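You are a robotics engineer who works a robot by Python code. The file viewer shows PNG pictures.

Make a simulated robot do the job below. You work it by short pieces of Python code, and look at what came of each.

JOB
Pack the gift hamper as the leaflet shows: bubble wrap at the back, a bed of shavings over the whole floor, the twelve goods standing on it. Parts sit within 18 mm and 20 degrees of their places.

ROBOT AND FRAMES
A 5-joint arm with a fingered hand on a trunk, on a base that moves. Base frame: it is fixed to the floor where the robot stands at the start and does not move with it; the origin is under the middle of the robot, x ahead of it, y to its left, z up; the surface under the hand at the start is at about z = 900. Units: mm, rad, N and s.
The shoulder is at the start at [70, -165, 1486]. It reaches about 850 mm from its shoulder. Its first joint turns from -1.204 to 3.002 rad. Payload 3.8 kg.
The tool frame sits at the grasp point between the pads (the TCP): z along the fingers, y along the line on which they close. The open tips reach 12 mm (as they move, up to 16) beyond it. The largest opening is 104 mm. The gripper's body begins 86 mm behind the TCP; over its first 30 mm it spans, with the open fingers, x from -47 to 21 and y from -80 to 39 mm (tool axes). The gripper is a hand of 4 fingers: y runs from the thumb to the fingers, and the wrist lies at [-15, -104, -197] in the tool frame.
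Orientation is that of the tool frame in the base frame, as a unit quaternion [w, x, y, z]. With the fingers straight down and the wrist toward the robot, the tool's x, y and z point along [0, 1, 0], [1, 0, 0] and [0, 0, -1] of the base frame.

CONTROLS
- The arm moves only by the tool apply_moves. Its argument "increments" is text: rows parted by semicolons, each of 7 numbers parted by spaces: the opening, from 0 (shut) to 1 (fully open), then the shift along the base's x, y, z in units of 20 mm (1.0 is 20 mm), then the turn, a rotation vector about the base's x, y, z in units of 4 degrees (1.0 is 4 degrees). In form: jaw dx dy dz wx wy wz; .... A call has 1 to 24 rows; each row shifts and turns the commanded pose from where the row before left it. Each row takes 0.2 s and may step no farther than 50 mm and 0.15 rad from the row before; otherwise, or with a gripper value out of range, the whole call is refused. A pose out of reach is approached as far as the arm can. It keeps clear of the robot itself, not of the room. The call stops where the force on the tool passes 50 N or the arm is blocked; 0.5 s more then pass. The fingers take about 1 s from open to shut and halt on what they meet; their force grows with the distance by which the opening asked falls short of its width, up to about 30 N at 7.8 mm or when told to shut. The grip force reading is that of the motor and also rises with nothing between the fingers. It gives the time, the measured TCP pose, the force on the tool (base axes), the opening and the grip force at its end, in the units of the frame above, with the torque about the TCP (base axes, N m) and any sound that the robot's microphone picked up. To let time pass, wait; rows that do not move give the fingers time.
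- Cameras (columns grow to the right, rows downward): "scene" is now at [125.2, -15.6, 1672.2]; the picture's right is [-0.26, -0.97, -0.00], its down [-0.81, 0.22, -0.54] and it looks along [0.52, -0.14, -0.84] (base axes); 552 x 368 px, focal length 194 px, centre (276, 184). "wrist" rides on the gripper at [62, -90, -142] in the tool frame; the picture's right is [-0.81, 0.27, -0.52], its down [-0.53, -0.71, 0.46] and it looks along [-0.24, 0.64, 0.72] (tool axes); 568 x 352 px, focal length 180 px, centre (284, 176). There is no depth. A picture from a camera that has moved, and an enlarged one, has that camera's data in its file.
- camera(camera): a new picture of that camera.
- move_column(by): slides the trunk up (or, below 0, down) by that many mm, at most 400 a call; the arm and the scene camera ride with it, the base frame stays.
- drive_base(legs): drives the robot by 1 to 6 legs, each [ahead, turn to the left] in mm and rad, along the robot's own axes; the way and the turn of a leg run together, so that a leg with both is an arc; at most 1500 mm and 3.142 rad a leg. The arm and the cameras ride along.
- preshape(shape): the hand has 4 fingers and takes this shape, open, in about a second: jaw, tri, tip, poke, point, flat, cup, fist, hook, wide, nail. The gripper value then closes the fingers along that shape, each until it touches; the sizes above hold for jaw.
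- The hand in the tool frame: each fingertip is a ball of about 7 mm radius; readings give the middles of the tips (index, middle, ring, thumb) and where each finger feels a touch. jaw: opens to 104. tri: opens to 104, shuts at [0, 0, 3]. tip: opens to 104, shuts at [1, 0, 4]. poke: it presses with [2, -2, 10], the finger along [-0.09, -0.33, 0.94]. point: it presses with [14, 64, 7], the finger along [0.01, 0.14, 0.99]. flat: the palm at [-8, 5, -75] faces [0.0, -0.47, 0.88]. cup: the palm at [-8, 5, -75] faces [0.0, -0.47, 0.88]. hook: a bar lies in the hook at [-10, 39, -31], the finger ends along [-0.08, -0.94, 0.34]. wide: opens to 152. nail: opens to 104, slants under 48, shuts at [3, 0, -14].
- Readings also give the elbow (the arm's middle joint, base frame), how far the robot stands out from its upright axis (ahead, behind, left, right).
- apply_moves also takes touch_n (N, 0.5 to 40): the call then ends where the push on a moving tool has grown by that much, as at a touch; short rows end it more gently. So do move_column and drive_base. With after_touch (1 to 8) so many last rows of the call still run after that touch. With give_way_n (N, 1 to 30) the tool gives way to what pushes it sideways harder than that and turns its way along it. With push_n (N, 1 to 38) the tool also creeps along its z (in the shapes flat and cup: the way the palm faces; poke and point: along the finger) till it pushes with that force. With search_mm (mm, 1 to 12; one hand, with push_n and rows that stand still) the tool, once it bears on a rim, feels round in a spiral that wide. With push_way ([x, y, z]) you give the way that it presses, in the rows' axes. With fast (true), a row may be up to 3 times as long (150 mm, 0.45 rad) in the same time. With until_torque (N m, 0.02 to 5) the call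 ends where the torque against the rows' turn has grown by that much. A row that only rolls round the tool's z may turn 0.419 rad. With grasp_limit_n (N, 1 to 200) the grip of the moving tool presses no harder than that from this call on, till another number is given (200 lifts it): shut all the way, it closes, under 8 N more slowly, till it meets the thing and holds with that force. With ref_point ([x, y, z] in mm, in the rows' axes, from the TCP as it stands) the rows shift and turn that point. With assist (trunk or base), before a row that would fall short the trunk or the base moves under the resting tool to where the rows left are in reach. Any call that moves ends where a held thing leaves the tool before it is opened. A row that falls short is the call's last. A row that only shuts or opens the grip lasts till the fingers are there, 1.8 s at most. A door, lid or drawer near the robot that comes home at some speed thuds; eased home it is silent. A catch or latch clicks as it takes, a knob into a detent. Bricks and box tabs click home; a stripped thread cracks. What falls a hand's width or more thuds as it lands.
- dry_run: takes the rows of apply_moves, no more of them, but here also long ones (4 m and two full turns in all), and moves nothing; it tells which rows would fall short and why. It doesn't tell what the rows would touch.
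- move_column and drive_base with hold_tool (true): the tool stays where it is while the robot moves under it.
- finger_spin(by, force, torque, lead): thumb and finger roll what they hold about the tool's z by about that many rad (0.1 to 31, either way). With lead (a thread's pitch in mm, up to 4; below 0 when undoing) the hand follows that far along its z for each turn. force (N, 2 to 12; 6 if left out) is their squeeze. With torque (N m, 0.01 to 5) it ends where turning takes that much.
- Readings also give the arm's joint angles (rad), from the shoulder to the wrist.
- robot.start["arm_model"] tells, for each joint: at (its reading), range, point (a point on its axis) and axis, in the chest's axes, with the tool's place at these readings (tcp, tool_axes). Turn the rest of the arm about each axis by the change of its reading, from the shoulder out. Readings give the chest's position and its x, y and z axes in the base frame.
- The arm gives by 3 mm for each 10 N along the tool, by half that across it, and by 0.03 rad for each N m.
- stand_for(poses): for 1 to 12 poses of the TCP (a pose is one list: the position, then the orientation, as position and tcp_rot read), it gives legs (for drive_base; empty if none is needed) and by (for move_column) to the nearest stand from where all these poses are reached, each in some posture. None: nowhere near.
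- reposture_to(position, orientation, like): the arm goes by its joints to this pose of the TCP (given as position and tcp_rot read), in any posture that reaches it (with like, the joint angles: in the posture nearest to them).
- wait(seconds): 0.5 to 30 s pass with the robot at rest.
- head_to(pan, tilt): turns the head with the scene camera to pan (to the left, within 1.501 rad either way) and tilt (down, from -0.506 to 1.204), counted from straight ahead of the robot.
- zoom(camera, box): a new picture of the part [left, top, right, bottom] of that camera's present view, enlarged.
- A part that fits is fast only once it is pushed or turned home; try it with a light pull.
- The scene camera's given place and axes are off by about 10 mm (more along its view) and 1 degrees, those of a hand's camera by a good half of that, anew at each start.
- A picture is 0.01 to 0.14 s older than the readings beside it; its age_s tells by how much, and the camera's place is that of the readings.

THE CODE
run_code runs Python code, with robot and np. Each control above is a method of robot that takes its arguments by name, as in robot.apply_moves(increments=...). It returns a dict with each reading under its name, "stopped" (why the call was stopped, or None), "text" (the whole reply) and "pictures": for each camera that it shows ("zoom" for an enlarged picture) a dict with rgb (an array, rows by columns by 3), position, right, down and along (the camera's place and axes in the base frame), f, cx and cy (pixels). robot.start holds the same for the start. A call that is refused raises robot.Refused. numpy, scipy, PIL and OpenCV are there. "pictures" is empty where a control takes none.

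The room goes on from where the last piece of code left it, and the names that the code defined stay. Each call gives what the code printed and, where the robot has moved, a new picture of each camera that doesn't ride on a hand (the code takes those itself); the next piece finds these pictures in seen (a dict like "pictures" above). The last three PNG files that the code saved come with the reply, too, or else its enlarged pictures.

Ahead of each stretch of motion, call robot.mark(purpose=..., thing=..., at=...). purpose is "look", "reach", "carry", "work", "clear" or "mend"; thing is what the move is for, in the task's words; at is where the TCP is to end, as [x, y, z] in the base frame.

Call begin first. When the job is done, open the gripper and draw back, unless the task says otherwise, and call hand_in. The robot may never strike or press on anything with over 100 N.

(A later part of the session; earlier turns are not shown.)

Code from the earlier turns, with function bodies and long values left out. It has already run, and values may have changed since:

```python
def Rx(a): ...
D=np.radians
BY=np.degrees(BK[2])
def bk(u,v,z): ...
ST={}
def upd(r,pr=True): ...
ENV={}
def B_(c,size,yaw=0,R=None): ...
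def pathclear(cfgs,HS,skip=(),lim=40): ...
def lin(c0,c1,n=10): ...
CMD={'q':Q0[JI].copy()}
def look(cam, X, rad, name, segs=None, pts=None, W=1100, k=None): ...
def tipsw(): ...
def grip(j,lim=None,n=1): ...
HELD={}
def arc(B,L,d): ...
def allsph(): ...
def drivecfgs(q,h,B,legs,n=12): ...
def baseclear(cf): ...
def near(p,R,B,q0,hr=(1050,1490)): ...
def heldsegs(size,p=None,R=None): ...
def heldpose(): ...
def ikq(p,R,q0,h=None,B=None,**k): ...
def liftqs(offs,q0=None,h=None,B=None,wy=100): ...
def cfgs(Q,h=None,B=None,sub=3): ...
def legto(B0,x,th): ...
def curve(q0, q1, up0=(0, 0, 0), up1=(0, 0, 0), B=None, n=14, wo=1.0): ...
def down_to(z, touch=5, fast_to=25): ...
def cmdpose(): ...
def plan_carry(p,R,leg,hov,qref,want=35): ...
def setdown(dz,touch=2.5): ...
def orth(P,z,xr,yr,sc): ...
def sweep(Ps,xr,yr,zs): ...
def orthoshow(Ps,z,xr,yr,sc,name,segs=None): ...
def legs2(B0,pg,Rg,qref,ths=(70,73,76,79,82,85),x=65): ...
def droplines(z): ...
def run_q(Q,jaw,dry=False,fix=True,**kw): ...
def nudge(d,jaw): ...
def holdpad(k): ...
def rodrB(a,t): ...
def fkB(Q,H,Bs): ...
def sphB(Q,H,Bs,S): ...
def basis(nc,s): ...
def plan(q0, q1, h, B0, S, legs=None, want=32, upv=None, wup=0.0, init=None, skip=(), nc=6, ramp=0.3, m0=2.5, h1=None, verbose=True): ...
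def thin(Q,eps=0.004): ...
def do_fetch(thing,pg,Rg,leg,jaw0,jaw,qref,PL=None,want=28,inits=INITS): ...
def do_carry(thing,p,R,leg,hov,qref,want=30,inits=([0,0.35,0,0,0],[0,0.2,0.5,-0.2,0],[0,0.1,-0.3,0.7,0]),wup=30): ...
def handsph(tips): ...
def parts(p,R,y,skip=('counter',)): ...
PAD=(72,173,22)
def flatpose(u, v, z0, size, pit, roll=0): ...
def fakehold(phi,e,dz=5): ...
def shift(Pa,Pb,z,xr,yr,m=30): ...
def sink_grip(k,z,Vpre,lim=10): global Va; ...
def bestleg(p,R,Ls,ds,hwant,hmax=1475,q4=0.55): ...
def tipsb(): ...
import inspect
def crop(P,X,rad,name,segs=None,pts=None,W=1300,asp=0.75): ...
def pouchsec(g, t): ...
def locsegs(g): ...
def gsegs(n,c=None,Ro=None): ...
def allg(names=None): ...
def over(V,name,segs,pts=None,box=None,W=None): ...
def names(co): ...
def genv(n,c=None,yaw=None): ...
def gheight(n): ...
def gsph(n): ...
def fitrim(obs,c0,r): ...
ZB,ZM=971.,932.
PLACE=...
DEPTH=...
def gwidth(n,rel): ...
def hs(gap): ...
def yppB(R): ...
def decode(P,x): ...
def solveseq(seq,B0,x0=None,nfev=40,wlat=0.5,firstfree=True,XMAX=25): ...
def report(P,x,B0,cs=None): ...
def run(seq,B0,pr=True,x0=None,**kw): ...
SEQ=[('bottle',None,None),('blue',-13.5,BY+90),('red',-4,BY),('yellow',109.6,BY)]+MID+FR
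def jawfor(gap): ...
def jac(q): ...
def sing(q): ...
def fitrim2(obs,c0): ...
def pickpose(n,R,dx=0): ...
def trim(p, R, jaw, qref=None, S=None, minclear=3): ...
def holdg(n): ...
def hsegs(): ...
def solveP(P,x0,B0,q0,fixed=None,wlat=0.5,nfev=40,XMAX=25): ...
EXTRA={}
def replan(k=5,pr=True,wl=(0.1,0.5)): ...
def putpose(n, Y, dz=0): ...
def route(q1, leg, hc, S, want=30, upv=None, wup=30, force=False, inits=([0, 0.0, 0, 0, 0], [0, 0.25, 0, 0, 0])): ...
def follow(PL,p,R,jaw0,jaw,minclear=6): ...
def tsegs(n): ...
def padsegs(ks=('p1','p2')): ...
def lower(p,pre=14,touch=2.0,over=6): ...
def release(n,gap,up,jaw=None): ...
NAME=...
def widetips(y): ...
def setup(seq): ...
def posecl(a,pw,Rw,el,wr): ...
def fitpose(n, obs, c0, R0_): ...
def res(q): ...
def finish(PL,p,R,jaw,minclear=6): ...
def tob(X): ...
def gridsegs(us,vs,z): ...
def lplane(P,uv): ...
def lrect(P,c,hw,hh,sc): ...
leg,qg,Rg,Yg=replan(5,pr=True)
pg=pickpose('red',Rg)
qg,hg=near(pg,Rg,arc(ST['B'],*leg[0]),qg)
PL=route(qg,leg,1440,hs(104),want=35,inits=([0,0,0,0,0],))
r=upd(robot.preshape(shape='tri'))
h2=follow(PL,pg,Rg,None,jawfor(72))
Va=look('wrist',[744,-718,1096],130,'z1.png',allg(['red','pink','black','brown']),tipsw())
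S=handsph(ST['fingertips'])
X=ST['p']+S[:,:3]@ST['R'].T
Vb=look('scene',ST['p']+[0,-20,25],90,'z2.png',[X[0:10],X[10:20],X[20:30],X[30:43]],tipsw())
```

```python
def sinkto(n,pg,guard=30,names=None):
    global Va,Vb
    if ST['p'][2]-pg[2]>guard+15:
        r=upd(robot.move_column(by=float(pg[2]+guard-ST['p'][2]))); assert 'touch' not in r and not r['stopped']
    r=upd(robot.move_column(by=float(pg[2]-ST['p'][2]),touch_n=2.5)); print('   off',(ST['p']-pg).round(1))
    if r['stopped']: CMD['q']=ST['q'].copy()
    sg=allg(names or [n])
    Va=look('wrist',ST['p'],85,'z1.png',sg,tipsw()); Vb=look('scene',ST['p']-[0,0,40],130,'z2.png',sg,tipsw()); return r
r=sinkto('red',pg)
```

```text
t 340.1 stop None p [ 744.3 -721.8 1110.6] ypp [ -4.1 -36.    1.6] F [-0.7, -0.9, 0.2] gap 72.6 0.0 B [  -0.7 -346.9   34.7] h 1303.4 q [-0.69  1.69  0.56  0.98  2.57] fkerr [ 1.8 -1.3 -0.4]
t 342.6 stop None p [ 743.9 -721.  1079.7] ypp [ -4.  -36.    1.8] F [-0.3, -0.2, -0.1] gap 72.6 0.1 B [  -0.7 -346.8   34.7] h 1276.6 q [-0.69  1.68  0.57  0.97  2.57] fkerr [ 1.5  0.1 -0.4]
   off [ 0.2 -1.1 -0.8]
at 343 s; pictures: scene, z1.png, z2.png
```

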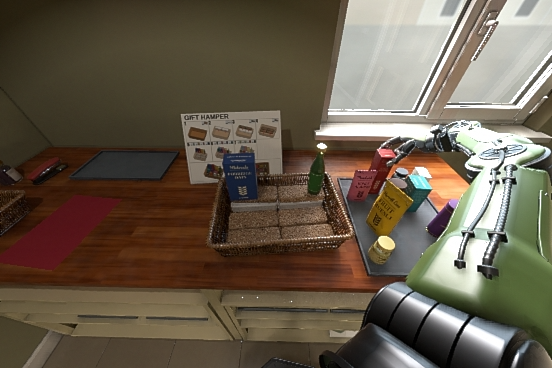

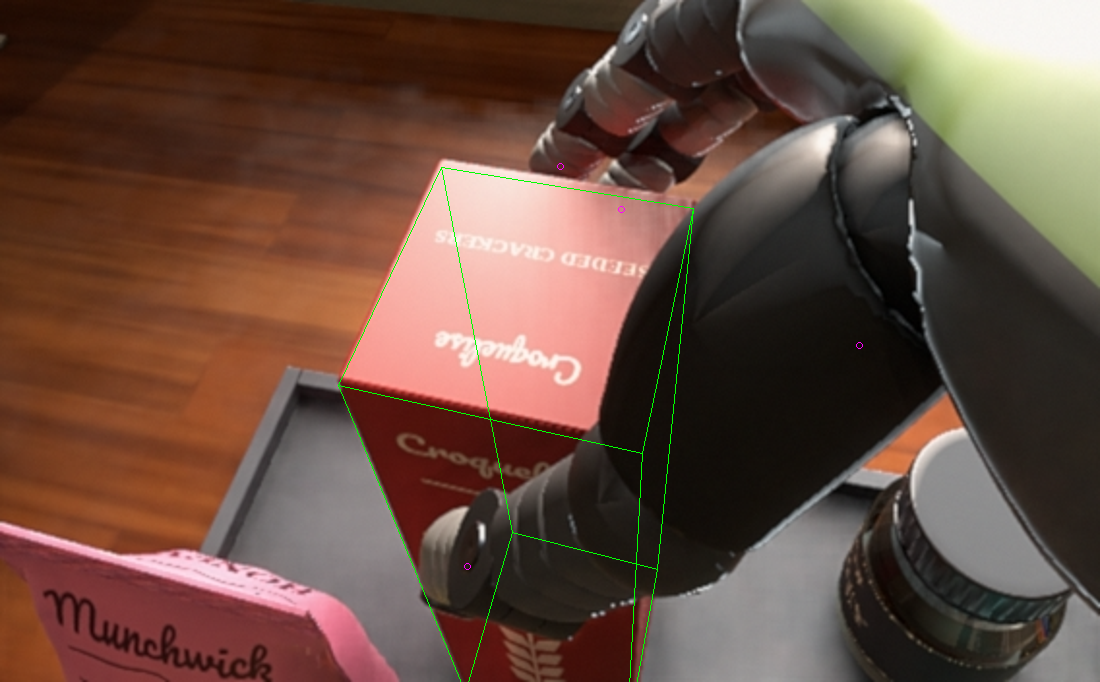

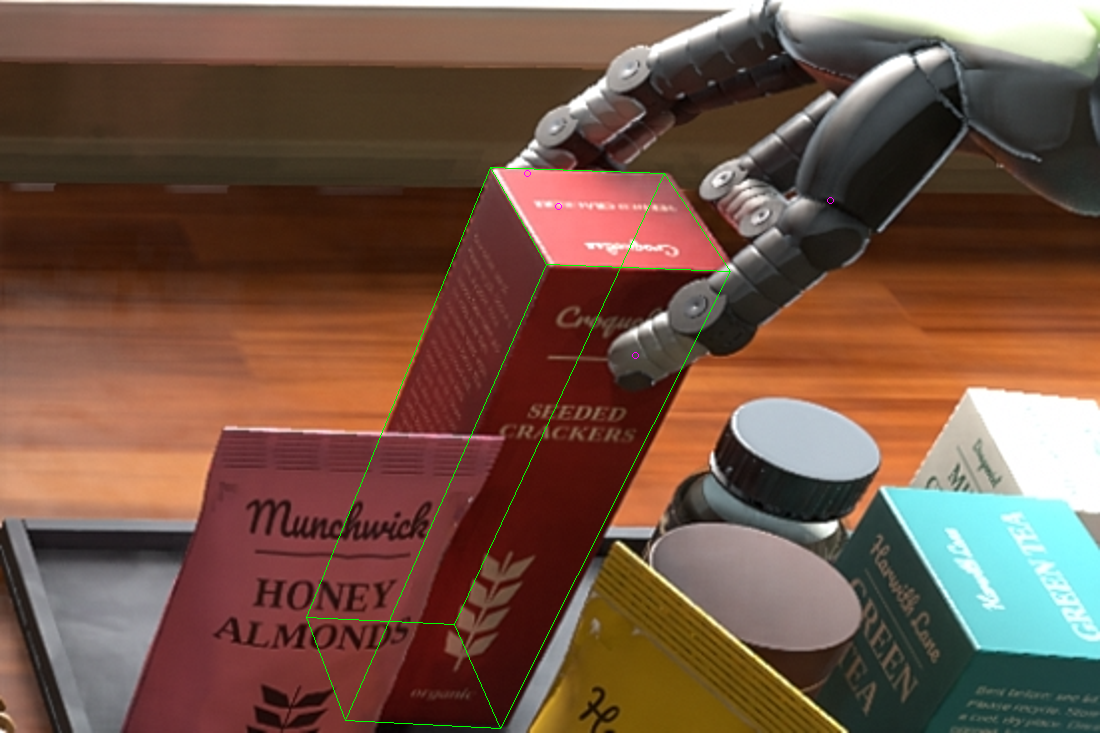

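```python
r=grip(0,16,6); holdg('red'); assert r['finger_force']>13 and 45<r['finger_gap']<56
Va=look('wrist',ST['p'],85,'z3.png',hsegs(),tipsw())
leg,qp,Rp,Yp=replan(5)
p,R=putpose('red',Yp); qp,hp=near(p,R,arc(ST['B'],*leg[0]),qp); print(leg,p,qp,hp)
print('lift',pathclear(lin((CMD['q'],ST['h'],ST['B']),(CMD['q'],1485,ST['B'])),allsph(),lim=20))
robot.mark(purpose='carry',thing=NAME['red'],at=p.round().tolist())
r=upd(robot.move_column(by=float(1485-ST['h']))); print(r['fingertips'])
Va=look('wrist',ST['p']-[0,0,40],110,'z1.png',hsegs(),tipsw())
Vb=look('scene',ST['p']-[0,0,80],160,'z2.png',hsegs(),tipsw())
PL=route(qp,leg,ST['h'],allsph(),upv=HELD['R'][:,2],wup=80,want=40,inits=([0,0.0,0,0,0],[0,0.15,0.3,-0.3,0]))
print(PL['p'][::3].round())
```

```text
t 344.9 stop None p [ 744.  -721.  1079.5] ypp [ -4.  -35.9   1.9] F [0.7, 0.3, 0.1] gap 45.9 16.1 B [  -0.5 -346.8   34.7] h 1276.6 q [-0.69  1.68  0.57  0.97  2.57] fkerr [ 1.4  0.1 -0.6]
   > mean force: [0.08, -0.08, 0.02]
   > touch: [[7.8, 24.7, 4.3], [-8.4, 25.1, 3.7], -, [-0.1, -28.6, 2.7]]
   > joints allow a turn about the tool's z of: [0.0, 0.0]
   tips [[7.3, 28.8, 3.0], [-9.0, 29.4, 3.4], [-25.2, -6.8, -62.2], [0.3, -34.5, 3.0]]
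red    put  ypp    5  -36    2 B   -32  -375   47 h 1418 L  -42 lat   -0 q [-0.72  1.93  1.78 -0.3   2.86] blue 0 29 own 7 3.9
yellow pick ypp  110  -21    3 B    26  -342   12 h 1235 L   67 lat   -0 q [-1.03  2.41  0.81  1.88  1.05] brown 44 100 own 14 6.9
yellow put  ypp    5  -21    3 B    25  -341   29 h 1427 L   -1 lat    1 q [-0.82  2.33  1.94 -0.39  2.89] bottle 23 30 own 14 8.1
brown  pick ypp    6   -3    0 B    -9  -358   23 h 1361 L  -38 lat    0 q [-0.99  1.88  1.2   0.21  2.17] teal 26 20 own 7 1.0
brown  put  ypp   69   -3    0 B   -44  -380   41 h 1408 L  -41 lat    0 q [-0.9   1.85  1.51  0.4   1.49] bottle 55 14 own 7 0.7
[[-42.449948632074594, 0.21637887501597164]] [ 661.42 -278.05 1145.  ] [-0.72  1.92  1.78 -0.3   2.85] 1418.2038122108058
lift {'counter': (8.9, 'sph72', '0/10'), 'pink': (8.1, 'sph87', '0/10')}
t 347.8 stop None p [ 745.5 -721.8 1287.6] ypp [ -4.  -36.    1.4] F [0.4, 0.2, -1.1] gap 45.4 16.3 B [   0.1 -348.3   34.7] h 1480.5 q [-0.69  1.69  0.56  0.99  2.57] fkerr [ 2.3  1.1 -1.2]
   > touch: [[8.5, 24.0, 4.5], [-8.6, 24.0, 4.6], -, [0.2, -30.1, 3.5]]
[[7.3, 28.8, 3.0], [-9.0, 29.4, 3.4], [-25.6, -5.4, -66.5], [-0.5, -34.9, 3.5]]
   drive as it stands {}
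   plan cost 4069 viol 0.1 qc None of 34 {'basket': (30.2, 27), 'blue': (14.1, 33)} tilt 0.4136072095585075 zmax 1287.0
   plan cost 4081 viol 0.0 qc None of 34 {'basket': (29.6, 27), 'blue': (14.1, 33)} tilt 0.5712331243112149 zmax 1287.0
[[ 774. -580. 1287.]
 [ 776. -563. 1281.]
 [ 778. -526. 1268.]
 [ 777. -489. 1256.]
 [ 772. -455. 1246.]
 [ 764. -423. 1238.]
 [ 753. -393. 1230.]
 [ 739. -365. 1223.]
 [ 721. -338. 1216.]
 [ 699. -311. 1211.]
 [ 674. -289. 1208.]
 [ 662. -280. 1207.]]
at 348 s; pictures: scene, z3.png, z1.png, z2.png
```

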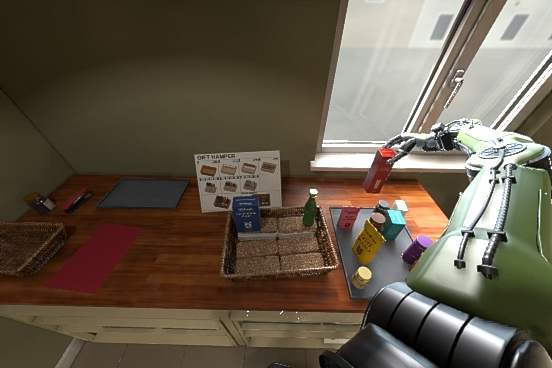

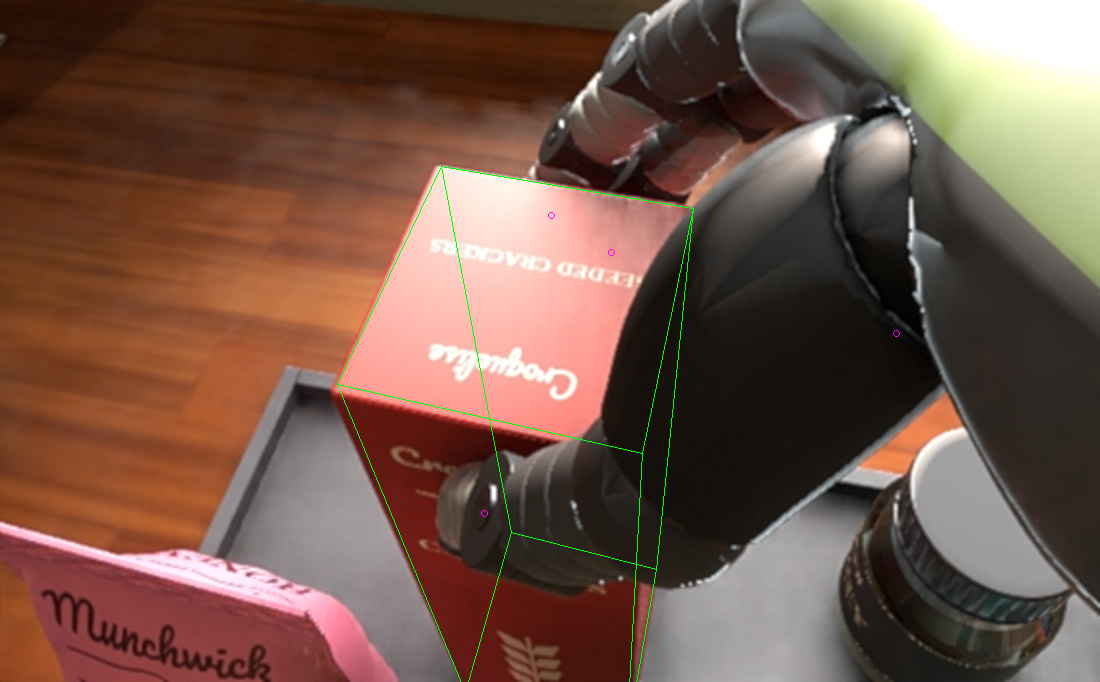

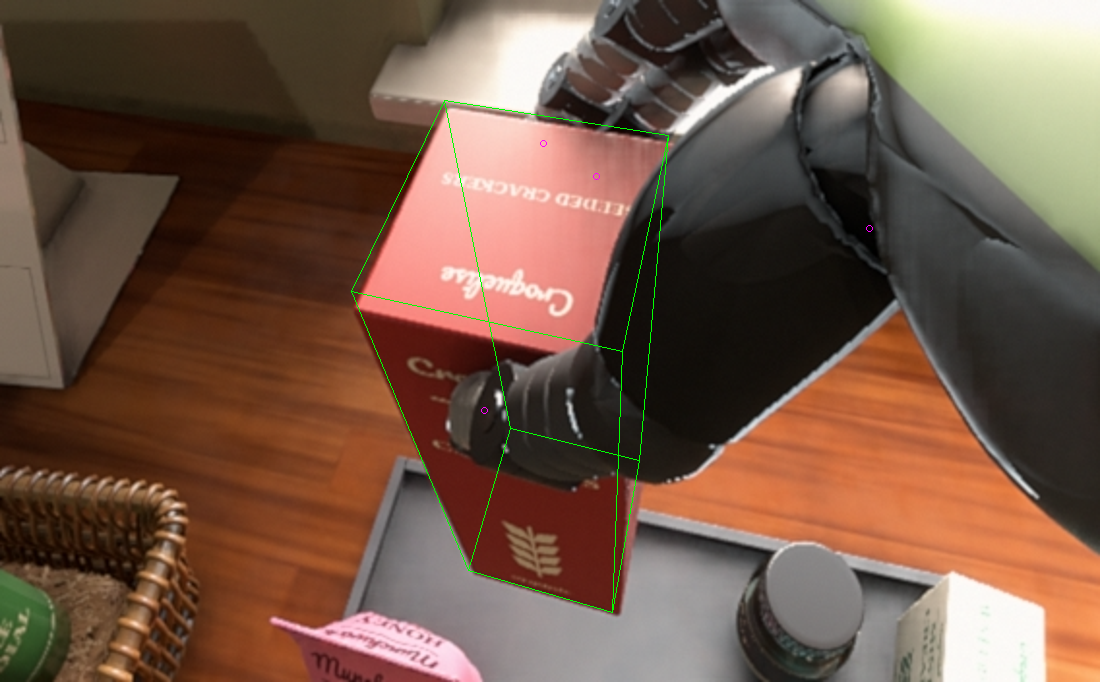

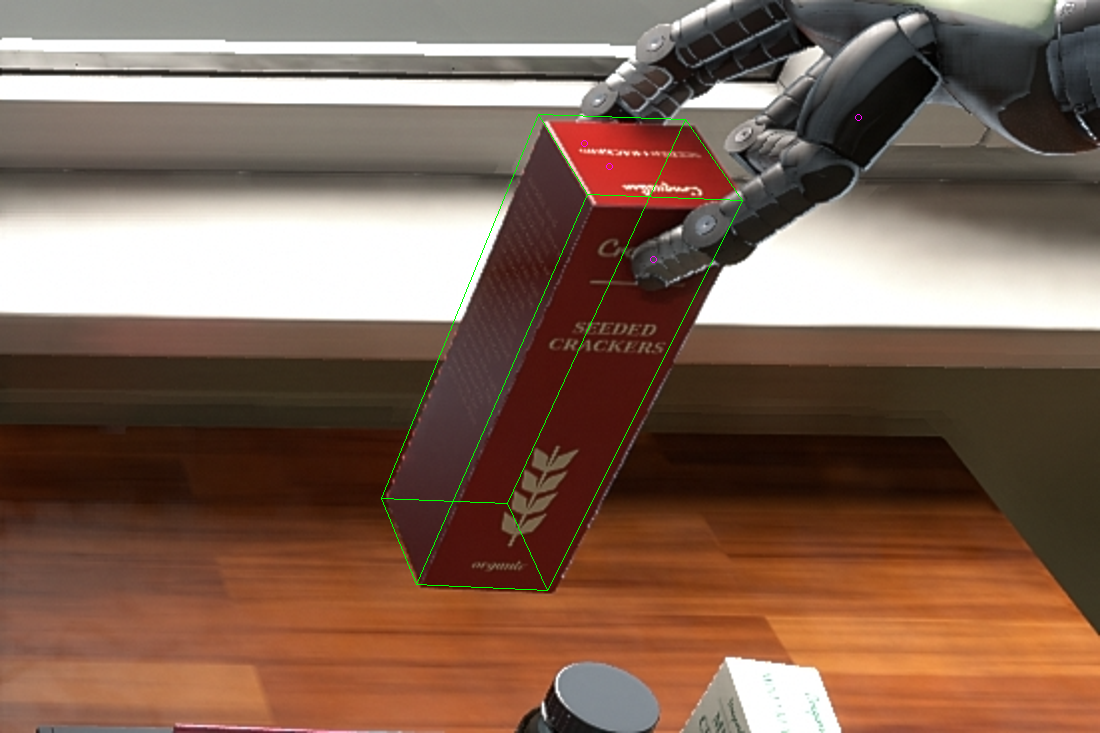

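```python
HELD['c']=HELD['c']+ST['R'].T@[-2,-1.2,-0.5]
p,R=putpose('red',Yp); PL['S']=allsph()
h2=follow(PL,p,R,0,0); heldpose()
Va=look('wrist',ST['p']-[0,0,100],130,'z1.png',hsegs()+padsegs()+gsegs('blue'))
Vb=look('scene',bk(81,50,1080),190,'z2.png',hsegs()+padsegs()+gsegs('blue'))
```

```text
t 349.4 stop None p [ 775.3 -579.1 1288.7] ypp [  8.8 -36.1   1.7] F [0.5, -0.6, -1.3] gap 45.4 16.1 B [ -31.6 -374.9   47.2] h 1480.3 q [-0.69  1.69  0.56  0.99  2.57] fkerr [ 0.4 -0.5  0. ]
   > touch: [[8.0, 23.4, 4.0], [-9.3, 24.1, 3.8], -, [0.1, -29.9, 2.7]]
   q2 [-0.72  1.93  1.78 -0.3   2.86] h 1417.8684667397545
   arm path 16 {'blue': (12.5, 'sph94', '45/45')}
t 352.9 stop None p [ 663.5 -276.7 1209.6] ypp [  4.9 -36.    2. ] F [-0.1, -1.0, -1.4] gap 45.3 15.9 B [ -30.4 -375.4   47.2] h 1481.8 q [-0.72  1.92  1.78 -0.3   2.85] fkerr [-0.3  0.8  0.4]
   > touch: [[8.5, 23.9, 3.7], [-9.2, 23.7, 4.0], -, [0.1, -30.0, 3.4]]
   > joints allow a turn about the tool's z of: [0.0, 0.0]
   off [ 0.3 -0.1 64.1] turn [ 0.  -0.1  0.3]
   held at u,v,z [  81.7   32.4 1035.1] yaw,pitch,roll [ 0.3 -0.1  0. ] lowest 1035.0
at 353 s; pictures: scene, z1.png, z2.png
```

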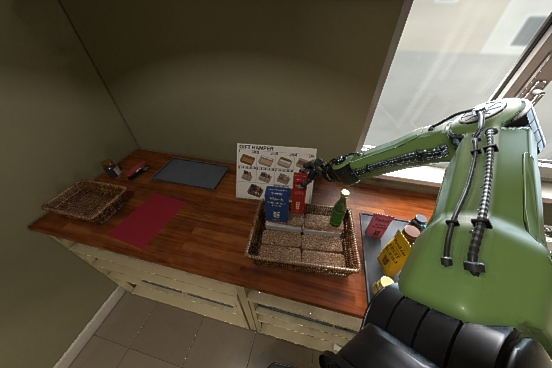

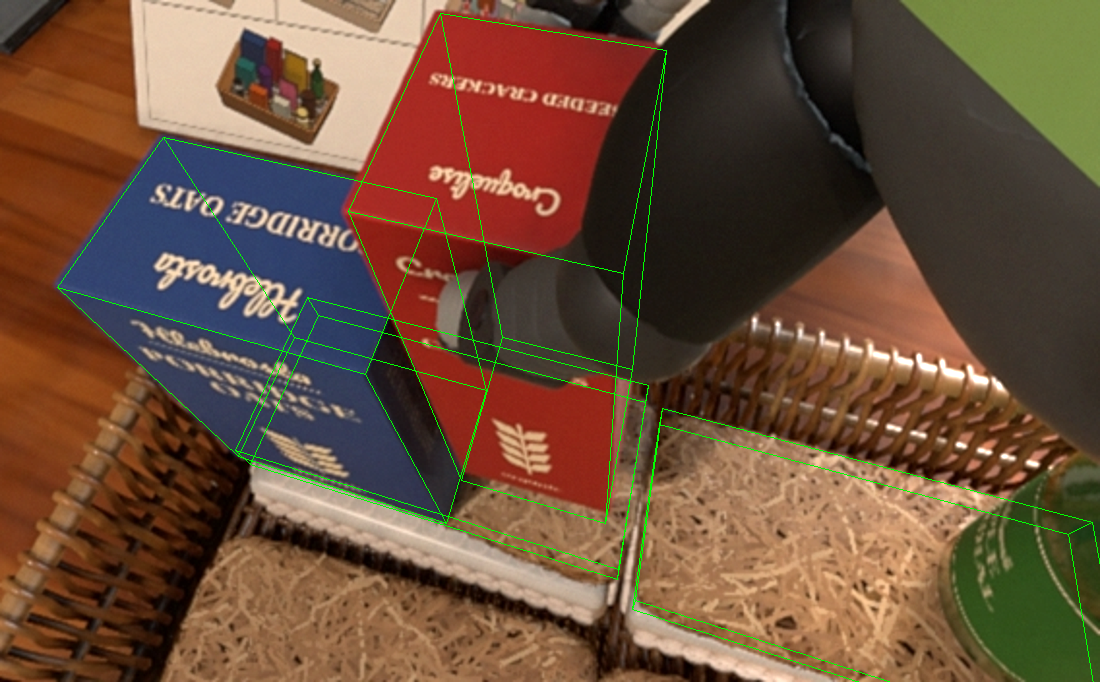

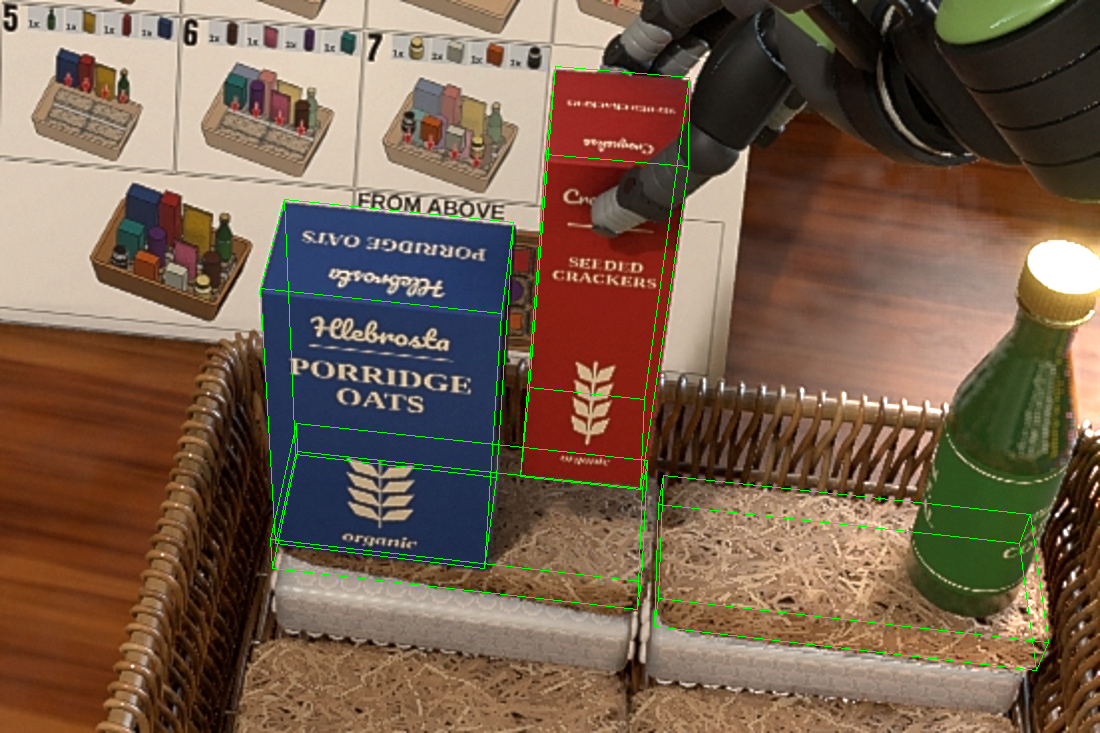

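```python
print(pathclear(lin((CMD['q'],ST['h'],ST['B']),(CMD['q'],h2,ST['B'])),allsph(),lim=35))
r=lower(p,pre=14,touch=1.8,over=5)
l_=heldpose(); assert r['stopped'] and abs(l_[2]-ZB)<4
r=release('red',68,1485-ST['h'])
Vb=look('scene',bk(81,50,1060),190,'z2.png',allg(['red','blue','bottle']))
leg,qg,Rg,Yg=replan(6); print(leg)
```

```text
{'blue': (12.8, 'sph94', '0/10'), 'basket': (28.0, 'sph72', '10/10'), 'p2': (0.2, 'sph87', '10/10'), 'p1': (14.7, 'sph67', '10/10'), 'b1': (27.3, 'sph67', '10/10'), 'b2': (22.2, 'sph87', '10/10')}
t 354.1 stop None p [ 663.3 -276.  1159.6] ypp [  4.7 -36.    2. ] F [-0.8, -0.3, -1.1] gap 45.3 16.1 B [ -31.1 -374.5   47.2] h 1430.9 q [-0.71  1.92  1.78 -0.3   2.85] fkerr [-0.1  0.  -0.1]
   > touch: [[8.4, 23.7, 3.5], [-8.9, 24.3, 3.9], -, [-0.3, -30.0, 3.4]]
t 355.8 stop the force on the tool changed by as much as was asked; the commanded pose is now the measured one p [ 663.3 -276.4 1145.8] ypp [  4.7 -36.1   2. ] F [0.4, -0.6, 0.7] gap 45.4 15.8 B [ -30.2 -375.2   47.2] h 1418.6 q [-0.71  1.92  1.78 -0.3   2.85] fkerr [-0.5  1.2 -0.2]
   > touch: [[8.1, 23.5, 3.5], [-9.3, 23.5, 3.5], -, [-0.7, -30.4, 2.8]]
   > stopped: the force on the tool changed by as much as was asked; the commanded pose is now the measured one
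   held at u,v,z [ 81.4  33.2 971.3] yaw,pitch,roll [ 0.1 -0.1  0.2] lowest 971.2
   held at u,v,z [ 81.4  33.2 971.3] yaw,pitch,roll [ 0.1 -0.1  0.2] lowest 971.2
t 357.1 stop None p [ 663.2 -276.3 1146.3] ypp [  4.7 -36.1   2. ] F [-0.4, 0.2, -0.2] gap 67.7 0.0 B [ -30.6 -375.2   47.2] h 1418.5 q [-0.71  1.92  1.78 -0.3   2.85] fkerr [-0.2  1.3  0.4]
   > mean force: [-0.03, 0.08, -0.23]
   > joints allow a turn about the tool's z of: [0.0, 0.0]
   tips [[7.7, 40.8, 4.1], [-8.8, 40.7, 4.1], [-24.8, -7.1, -56.7], [-0.2, -41.9, 3.3]]
yellow pick ypp  110  -21    2 B    26  -343   12 h 1236 L   65 lat   -0 q [-1.03  2.42  0.81  1.88  1.05] brown 44 100 own 13 6.9
yellow put  ypp    5  -21    3 B    25  -342   29 h 1426 L   -1 lat    1 q [-0.82  2.33  1.94 -0.39  2.88] bottle 23 30 own 14 8.0
brown  pick ypp   13    4    1 B   -53  -373   14 h 1246 L  -84 lat    0 q [-0.98  2.3   1.11  0.37  2.27] teal 26 29 own 9 1.4
brown  put  ypp   63    4    1 B  -163  -443   51 h 1362 L -131 lat    0 q [-0.89  1.88  1.2   0.44  1.68] yellow 15 13 own 9 1.3
teal   pick ypp   -8    3    5 B   -51  -321   43 h 1365 L  166 lat    0 q [-1.02  1.45  0.54  0.44  2.16] black 0 32 own 7 2.6
teal   put  ypp   95    4    5 B   -96  -391   71 h 1416 L  -83 lat    0 q [-0.85  1.68  1.29  0.5   1.33] red 60 21 own 7 1.9
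[[66.41490019662658, -0.6064890517448475]]
at 357 s; pictures: scene, z2.png
```

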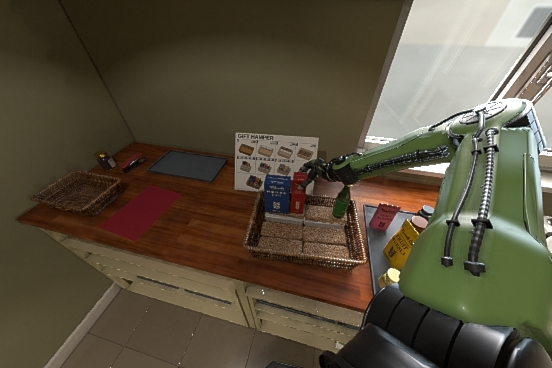

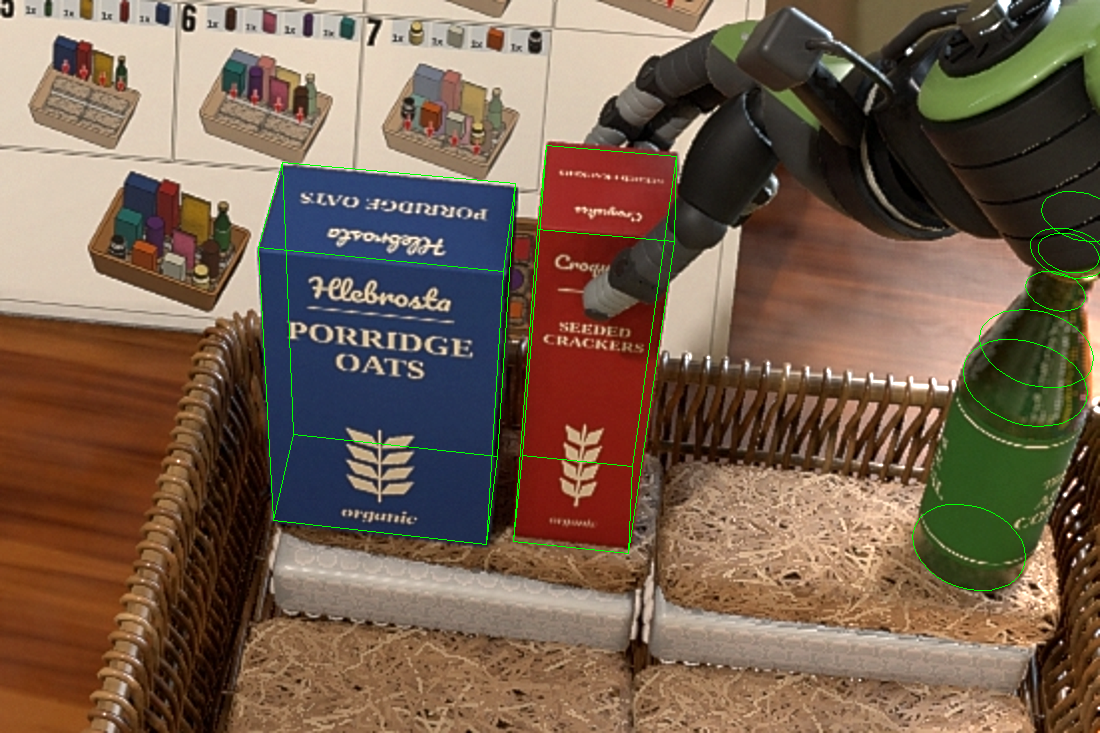

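```python
DEPTH.update(yellow=8.5,pink=8.5); SEQ[3]=('yellow',110.1,BY)
leg,qg,Rg,Yg=replan(4)
pg=pickpose('yellow',Rg); B1_=arc(ST['B'],*leg[0]); qg,hg=near(pg,Rg,B1_,qg); print(leg,pg,qg,hg,sing(qg))
for dB in ((3,0,0),(-3,0,0),(0,3,0),(0,-3,0),(0,0,D(0.6)),(0,0,-D(0.6))): print(dB,near(pg,Rg,np.array(B1_)+dB,qg))
print('up',pathclear(lin((CMD['q'],ST['h'],ST['B']),(CMD['q'],1485,ST['B'])),allsph(),lim=30))
PL=route(qg,leg,1485,hs(68),want=35); print(PL['p'][::3].round())
```

```text
yellow pick ypp  110  -21    3 B    26  -343   12 h 1237 L   65 lat   -0 q [-1.04  2.42  0.81  1.88  1.05] brown 44 101 own 15 7.2
yellow put  ypp    5  -21    3 B    25  -342   29 h 1427 L   -1 lat    1 q [-0.82  2.33  1.94 -0.39  2.89] bottle 23 30 own 15 8.3
brown  pick ypp    9   -2    0 B   -34  -369   19 h 1299 L  -65 lat   -0 q [-0.97  2.08  1.15  0.34  2.24] teal 26 22 own 7 1.2
brown  put  ypp   65   -2    0 B   -93  -405   43 h 1370 L  -69 lat    0 q [-0.87  1.92  1.39  0.45  1.65] bottle 55 14 own 7 0.7
[[66.36347905856132, -0.6064698527014493]] [ 550.7  -673.91 1090.95] [-1.04  2.42  0.81  1.88  1.05] 1237.1701555317284 (np.float64(0.35429480542992087), np.float64(0.10206074588099388), np.float64(0.05596307556180426))
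(3, 0, 0) (array([-1.06,  2.41,  0.84,  1.83,  1.03]), np.float64(1260.0758375267771))
(-3, 0, 0) (None, None)
(0, 3, 0) (array([-1.05,  2.41,  0.79,  1.89,  1.04]), np.float64(1238.8902581507962))
(0, -3, 0) (array([-1.03,  2.42,  0.82,  1.88,  1.05]), np.float64(1234.7987116766415))
(0, 0, np.float64(0.010471975511965976)) (array([-1.07,  2.4 ,  0.82,  1.84,  1.03]), np.float64(1260.4093867461256))
(0, 0, np.float64(-0.010471975511965976)) (None, None)
up {'red': (5.5, 'sph30', '0/10')}
   drive as it stands {'red': (40.2, 'sph30', '1/20'), 'bottle': (31.9, 'sph30', '10/20')}
   plan cost 5820 viol 0.0 qc None of 34 {} tilt None zmax 1339.0
   plan cost 5820 viol 0.0 qc None of 34 {} tilt None zmax 1339.0
[[ 652. -658. 1212.]
 [ 652. -657. 1213.]
 [ 649. -655. 1216.]
 [ 641. -656. 1224.]
 [ 632. -659. 1234.]
 [ 620. -662. 1246.]
 [ 608. -665. 1260.]
 [ 595. -669. 1275.]
 [ 583. -672. 1291.]
 [ 569. -674. 1310.]
 [ 556. -674. 1329.]
 [ 551. -674. 1339.]]
at 357 s; pictures: none, as the robot has not moved
```

```python
src=inspect.getsource(solveP).replace("np.linalg.norm(np.maximum(0,4-do))/2]","np.linalg.norm(np.maximum(0,4-do))/2,max(0,0.14-sing(Q[i])[2])*70]").replace("XMAX=25","XMAX=42")
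exec(src)
leg,qg,Rg,Yg=replan(5)
pg=pickpose('yellow',Rg); B1_=arc(ST['B'],*leg[0]); qg,hg=near(pg,Rg,B1_,qg); print(leg,pg,qg,hg,sing(qg))
for dB in ((3,0,0),(-3,0,0),(0,0,D(0.6)),(0,0,-D(0.6))): print(dB,near(pg,Rg,np.array(B1_)+dB,qg))
print(baseclear(drivecfgs(qg,1485,ST['B'],leg)))
```

```text
yellow pick ypp  110  -19    6 B    43  -333   13 h 1281 L   84 lat   -0 q [-1.06  2.33  0.9   1.78  0.98] brown 33 100 own 16 10.1
yellow put  ypp    5  -19    6 B    42  -333   27 h 1425 L   -0 lat    1 q [-0.81  2.36  2.04 -0.54  2.87] bottle 24 31 own 16 8.5
brown  pick ypp    3   -2    0 B    24  -340   18 h 1361 L  -20 lat    0 q [-0.98  1.94  1.31  0.13  2.17] teal 26 19 own 7 1.1
brown  put  ypp   63   -2    0 B    -5  -354   31 h 1377 L  -32 lat    0 q [-0.85  1.99  1.72  0.24  1.58] bottle 55 14 own 7 0.8
teal   pick ypp   -8   -2    2 B    32  -337   17 h 1361 L   41 lat    0 q [-1.    1.88  1.17  0.14  2.26] black 0 31 own 3 1.0
[[85.76284019485294, -0.6006046809787092]] [ 550.64 -674.16 1090.98] [-1.06  2.33  0.9   1.78  0.97] 1280.8576074021723 (np.float64(0.4053777733434833), np.float64(0.23858596616334876), np.float64(0.11753247281923755))
(3, 0, 0) (array([-1.07,  2.33,  0.91,  1.75,  0.96]), np.float64(1293.5433040249652))
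(-3, 0, 0) (array([-1.04,  2.34,  0.87,  1.82,  0.99]), np.float64(1265.78693046874))
(0, 0, np.float64(0.010471975511965976)) (array([-1.08,  2.32,  0.9 ,  1.76,  0.96]), np.float64(1293.616750497239))
(0, 0, np.float64(-0.010471975511965976)) (array([-1.03,  2.35,  0.89,  1.81,  0.99]), np.float64(1265.17742426036))
33.6
at 357 s; pictures: none, as the robot has not moved
```

```python
for n_ in ('yellow','pink'): EXTRA[(n_,'pick')]=lambda Y,ph,pi: np.degrees(pi)/1.0
leg,qg,Rg,Yg=replan(5)
pg=pickpose('yellow',Rg); B1_=arc(ST['B'],*leg[0]); qg,hg=near(pg,Rg,B1_,qg); print(leg,pg,qg,hg,sing(qg))
for dB in ((3,0,0),(-3,0,0),(0,0,D(0.6)),(0,0,-D(0.6))): print(dB,near(pg,Rg,np.array(B1_)+dB,qg))
```

```text
yellow pick ypp  110  -20    2 B    42  -336   10 h 1285 L   83 lat   -0 q [-1.08  2.44  0.92  1.73  0.99] brown 44 101 own 16 13.7
yellow put  ypp    5  -20    2 B    42  -335   27 h 1429 L    1 lat    1 q [-0.82  2.37  1.99 -0.41  2.89] bottle 23 31 own 16 8.9
brown  pick ypp    4   -2    0 B    22  -343   18 h 1361 L  -22 lat    0 q [-0.98  1.93  1.3   0.14  2.16] teal 26 20 own 7 1.0
brown  put  ypp   63   -2    0 B    -6  -357   32 h 1378 L  -31 lat    0 q [-0.85  1.99  1.72  0.24  1.59] bottle 55 14 own 7 0.8
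teal   pick ypp   -8   -2    2 B    31  -340   17 h 1361 L   41 lat    0 q [-1.    1.88  1.18  0.14  2.26] black 0 31 own 3 1.0
[[84.24313333314485, -0.652912760585315]] [ 550.62 -673.88 1090.98] [-1.08  2.44  0.92  1.73  0.99] 1284.9667105568149 (np.float64(0.3798654202355432), np.float64(0.2259775750899815), np.float64(0.11610786844093142))
(3, 0, 0) (array([-1.1 ,  2.43,  0.94,  1.7 ,  0.97]), np.float64(1297.6355823673468))
(-3, 0, 0) (array([-1.06,  2.45,  0.9 ,  1.77,  1.  ]), np.float64(1270.0064250189412))
(0, 0, np.float64(0.010471975511965976)) (array([-1.1 ,  2.42,  0.92,  1.71,  0.97]), np.float64(1298.7752874983241))
(0, 0, np.float64(-0.010471975511965976)) (array([-1.05,  2.46,  0.91,  1.76,  1.  ]), np.float64(1267.805293277966))
at 357 s; pictures: none, as the robot has not moved
```

```python
PL=route(qg,leg,1485,hs(68),want=35,inits=([0,0,0,0,0],)); assert PL['viol']<3
r=upd(robot.move_column(by=float(1485-ST['h']))); assert not r['stopped']
robot.mark(purpose='reach',thing=NAME['yellow'],at=pg.round().tolist())
h2=follow(PL,pg,Rg,jawfor(68),jawfor(34))
print(pathclear(lin((CMD['q'],ST['h'],ST['B']),(CMD['q'],h2,ST['B'])),handsph(ST['fingertips']),lim=50))
Va=look('wrist',[549,-674,1096],130,'z1.png',allg(['yellow']),tipsw())
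Vb=look('scene',[549,-674,1096],150,'z2.png',allg(['yellow']),tipsw())
```

```text
drive as it stands {'red': (40.1, 'sph30', '1/20'), 'bottle': (30.8, 'sph30', '9/20')}
   plan cost 5480 viol 0.0 qc None of 34 {} tilt None zmax 1291.0
t 358.5 stop None p [ 663.5 -277.4 1211.2] ypp [  4.7 -36.1   2. ] F [-0.3, -0.5, -0.2] gap 67.7 0.1 B [ -31.7 -373.    47.2] h 1484.1 q [-0.71  1.92  1.78 -0.3   2.85] fkerr [ 1.2 -2.  -0.3]
t 361.0 stop None p [ 652.1 -680.9 1211. ] ypp [-32.7 -36.1   2. ] F [-0.1, 0.0, -1.1] gap 67.7 0.2 B [  43.1 -333.1    9.5] h 1483.9 q [-0.71  1.92  1.78 -0.3   2.85] fkerr [-0.1 -0.9 -0.7]
   q2 [-1.08  2.44  0.91  1.74  0.98] h 1283.435861974812
   arm path 25 {}
t 366.3 stop None p [ 550.5 -673.8 1291.6] ypp [110.2 -19.9   2. ] F [0.7, 0.2, 0.3] gap 34.0 0.1 B [  43.1 -333.2    9.5] h 1483.9 q [-1.08  2.44  0.92  1.74  0.98] fkerr [ 0.8 -1.6 -0.6]
   > joints allow a turn about the tool's z of: [0.0, 0.0]
   off [ -0.1   0.1 200.6] turn [0.2 0.1 0.1]
{'yellow': (10.8, 'sph10', '10/10')}
at 366 s; pictures: scene, z1.png, z2.png
```

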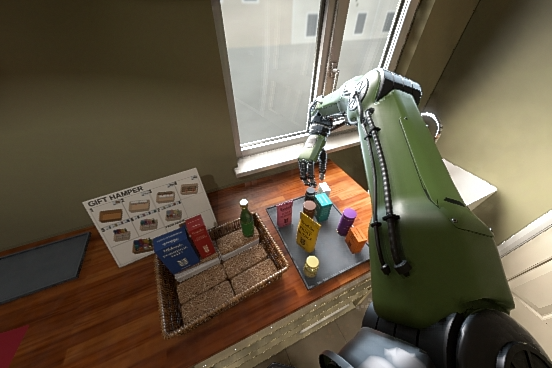

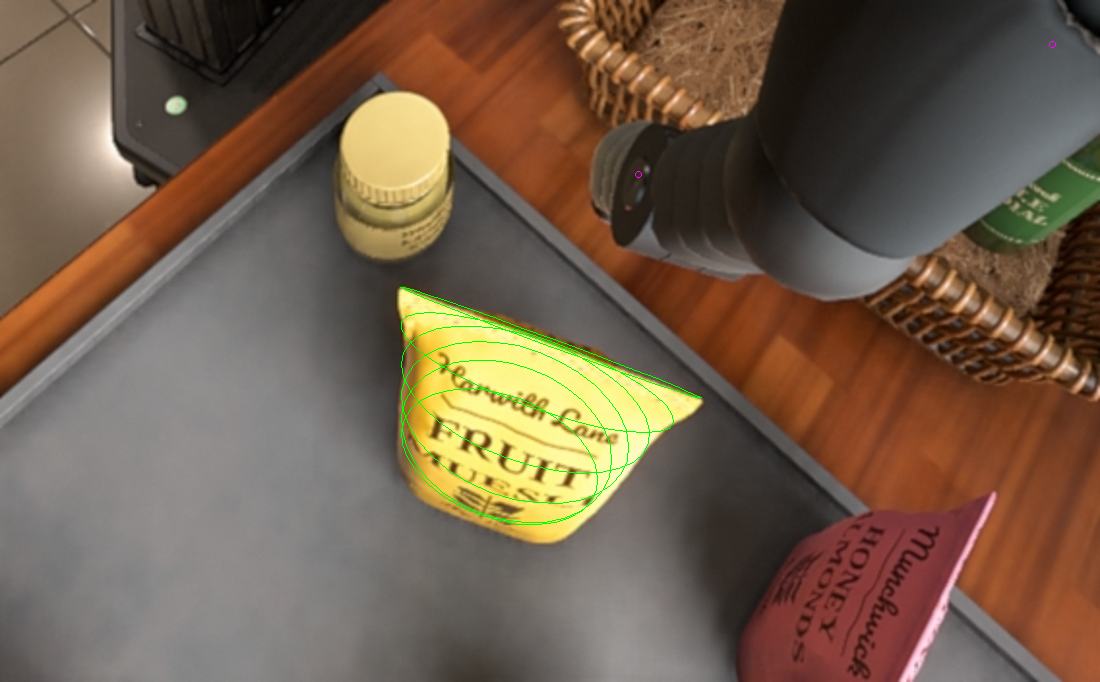

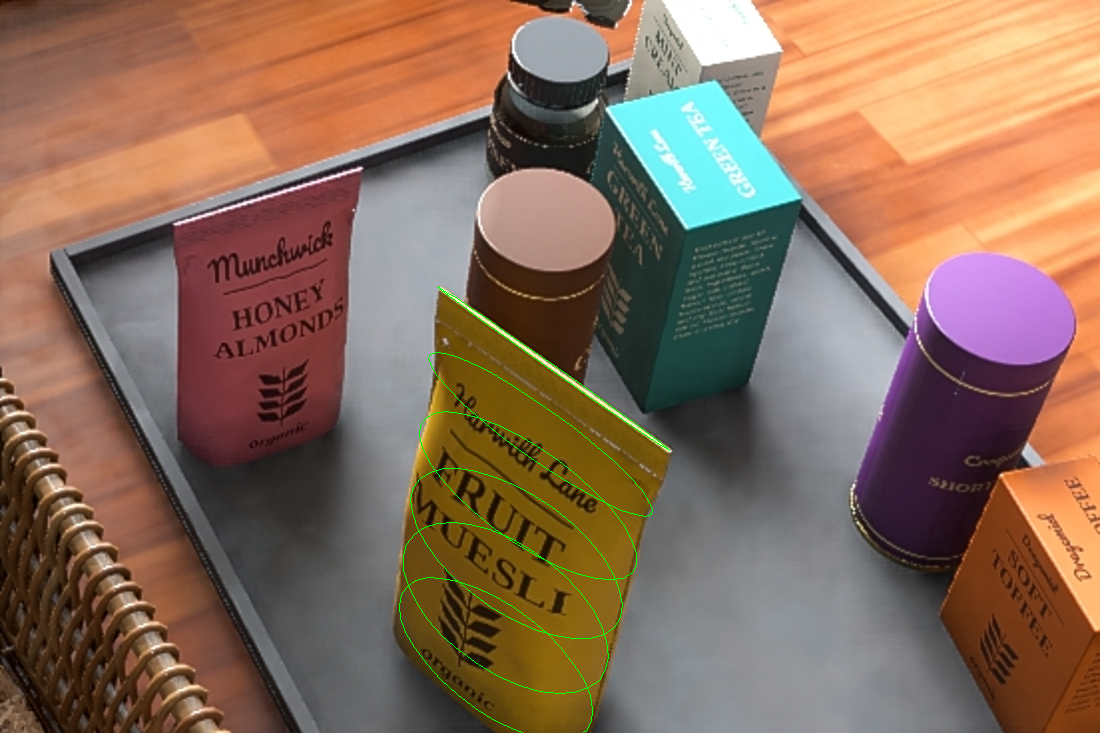

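```python
r=sinkto('yellow',pg,guard=20)
```

```text
t 368.9 stop None p [ 549.7 -673.2 1113.8] ypp [110.1 -20.1   2.1] F [-0.1, 0.1, 0.6] gap 34.0 0.0 B [  43.8 -335.4    9.5] h 1303.8 q [-1.08  2.44  0.92  1.74  0.99] fkerr [-0.6  1.4  1. ]
t 370.9 stop None p [ 550.3 -673.1 1087.1] ypp [110.2 -19.9   1.8] F [0.0, 0.0, -0.1] gap 34.0 0.1 B [  43.6 -334.3    9.5] h 1283.4 q [-1.08  2.44  0.92  1.74  0.98] fkerr [ 0.2  0.8 -2.7]
   off [-0.3  0.8 -3.9]
at 371 s; pictures: scene, z1.png, z2.png
```

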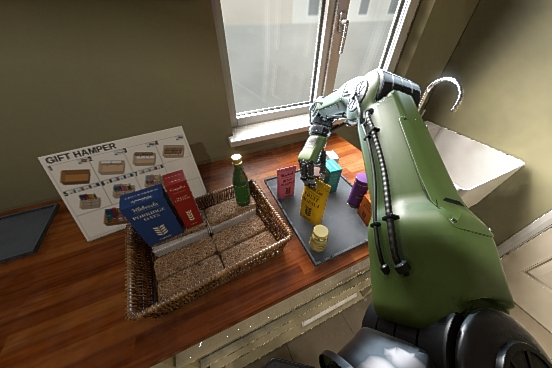

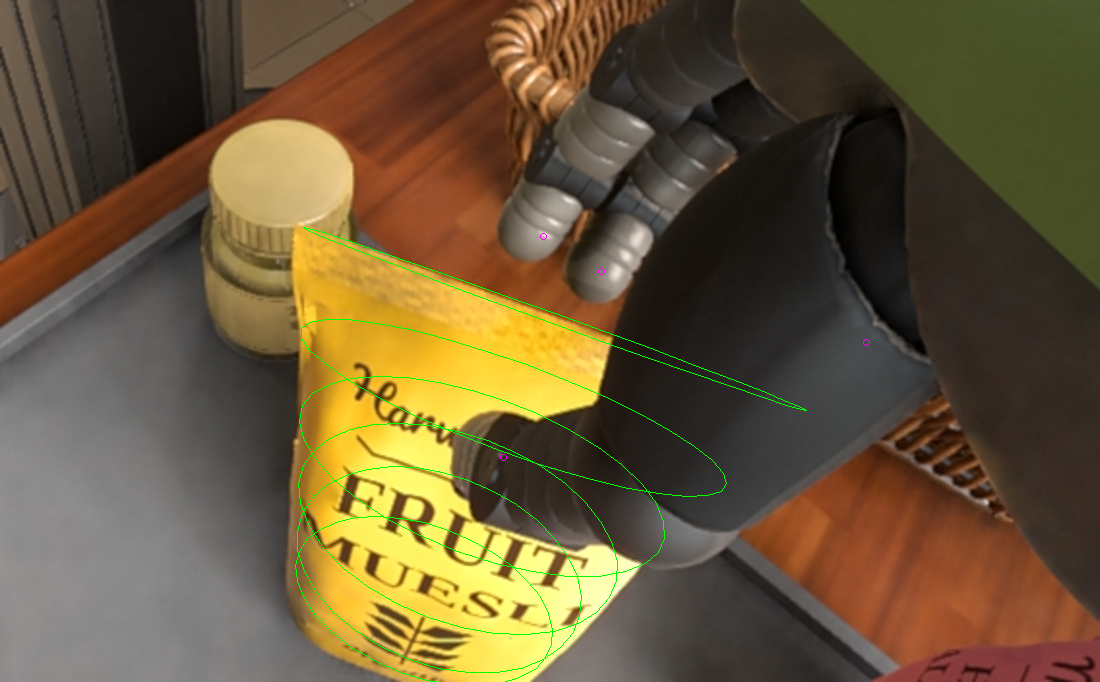

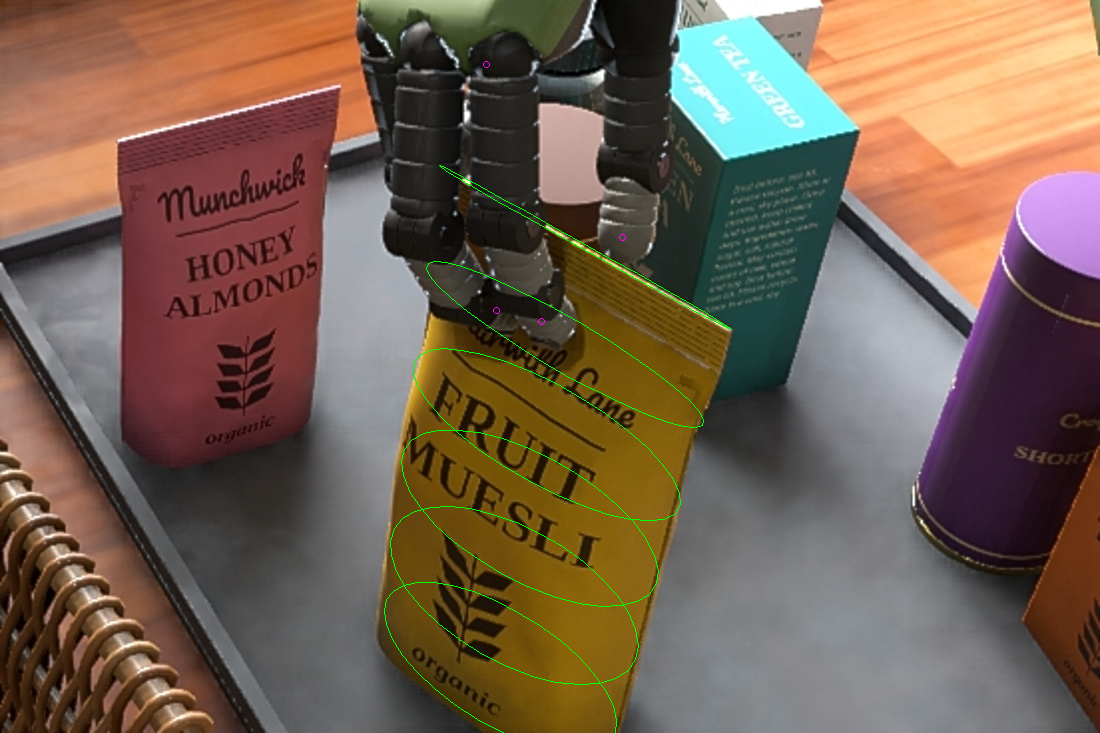

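```python
r=grip(0,22,6); holdg('yellow')
Va=look('wrist',ST['p'],85,'z1.png',hsegs(),tipsw()); Vb=look('scene',ST['p']-[0,0,70],140,'z2.png',hsegs(),tipsw())
```

```text
t 373.7 stop None p [ 550.3 -673.3 1086.7] ypp [110.1 -19.9   1.8] F [-0.1, 0.6, 0.2] gap 3.0 21.8 B [  43.7 -334.4    9.5] h 1283.4 q [-1.08  2.44  0.92  1.73  0.98] fkerr [-0.5  1.  -3.4]
   > mean force: [-0.02, 0.04, 0.19]
   > touch: [[10.8, 1.3, 4.9], [-7.1, 3.8, 3.6], -, [0.7, -6.3, 4.0]]
   > joints allow a turn about the tool's z of: [0.0, -0.175]
   tips [[11.3, 4.5, 3.8], [-6.6, 7.4, 2.1], [-24.6, -4.3, -65.2], [1.3, -9.8, 1.8]]
at 374 s; pictures: scene, z1.png, z2.png
```

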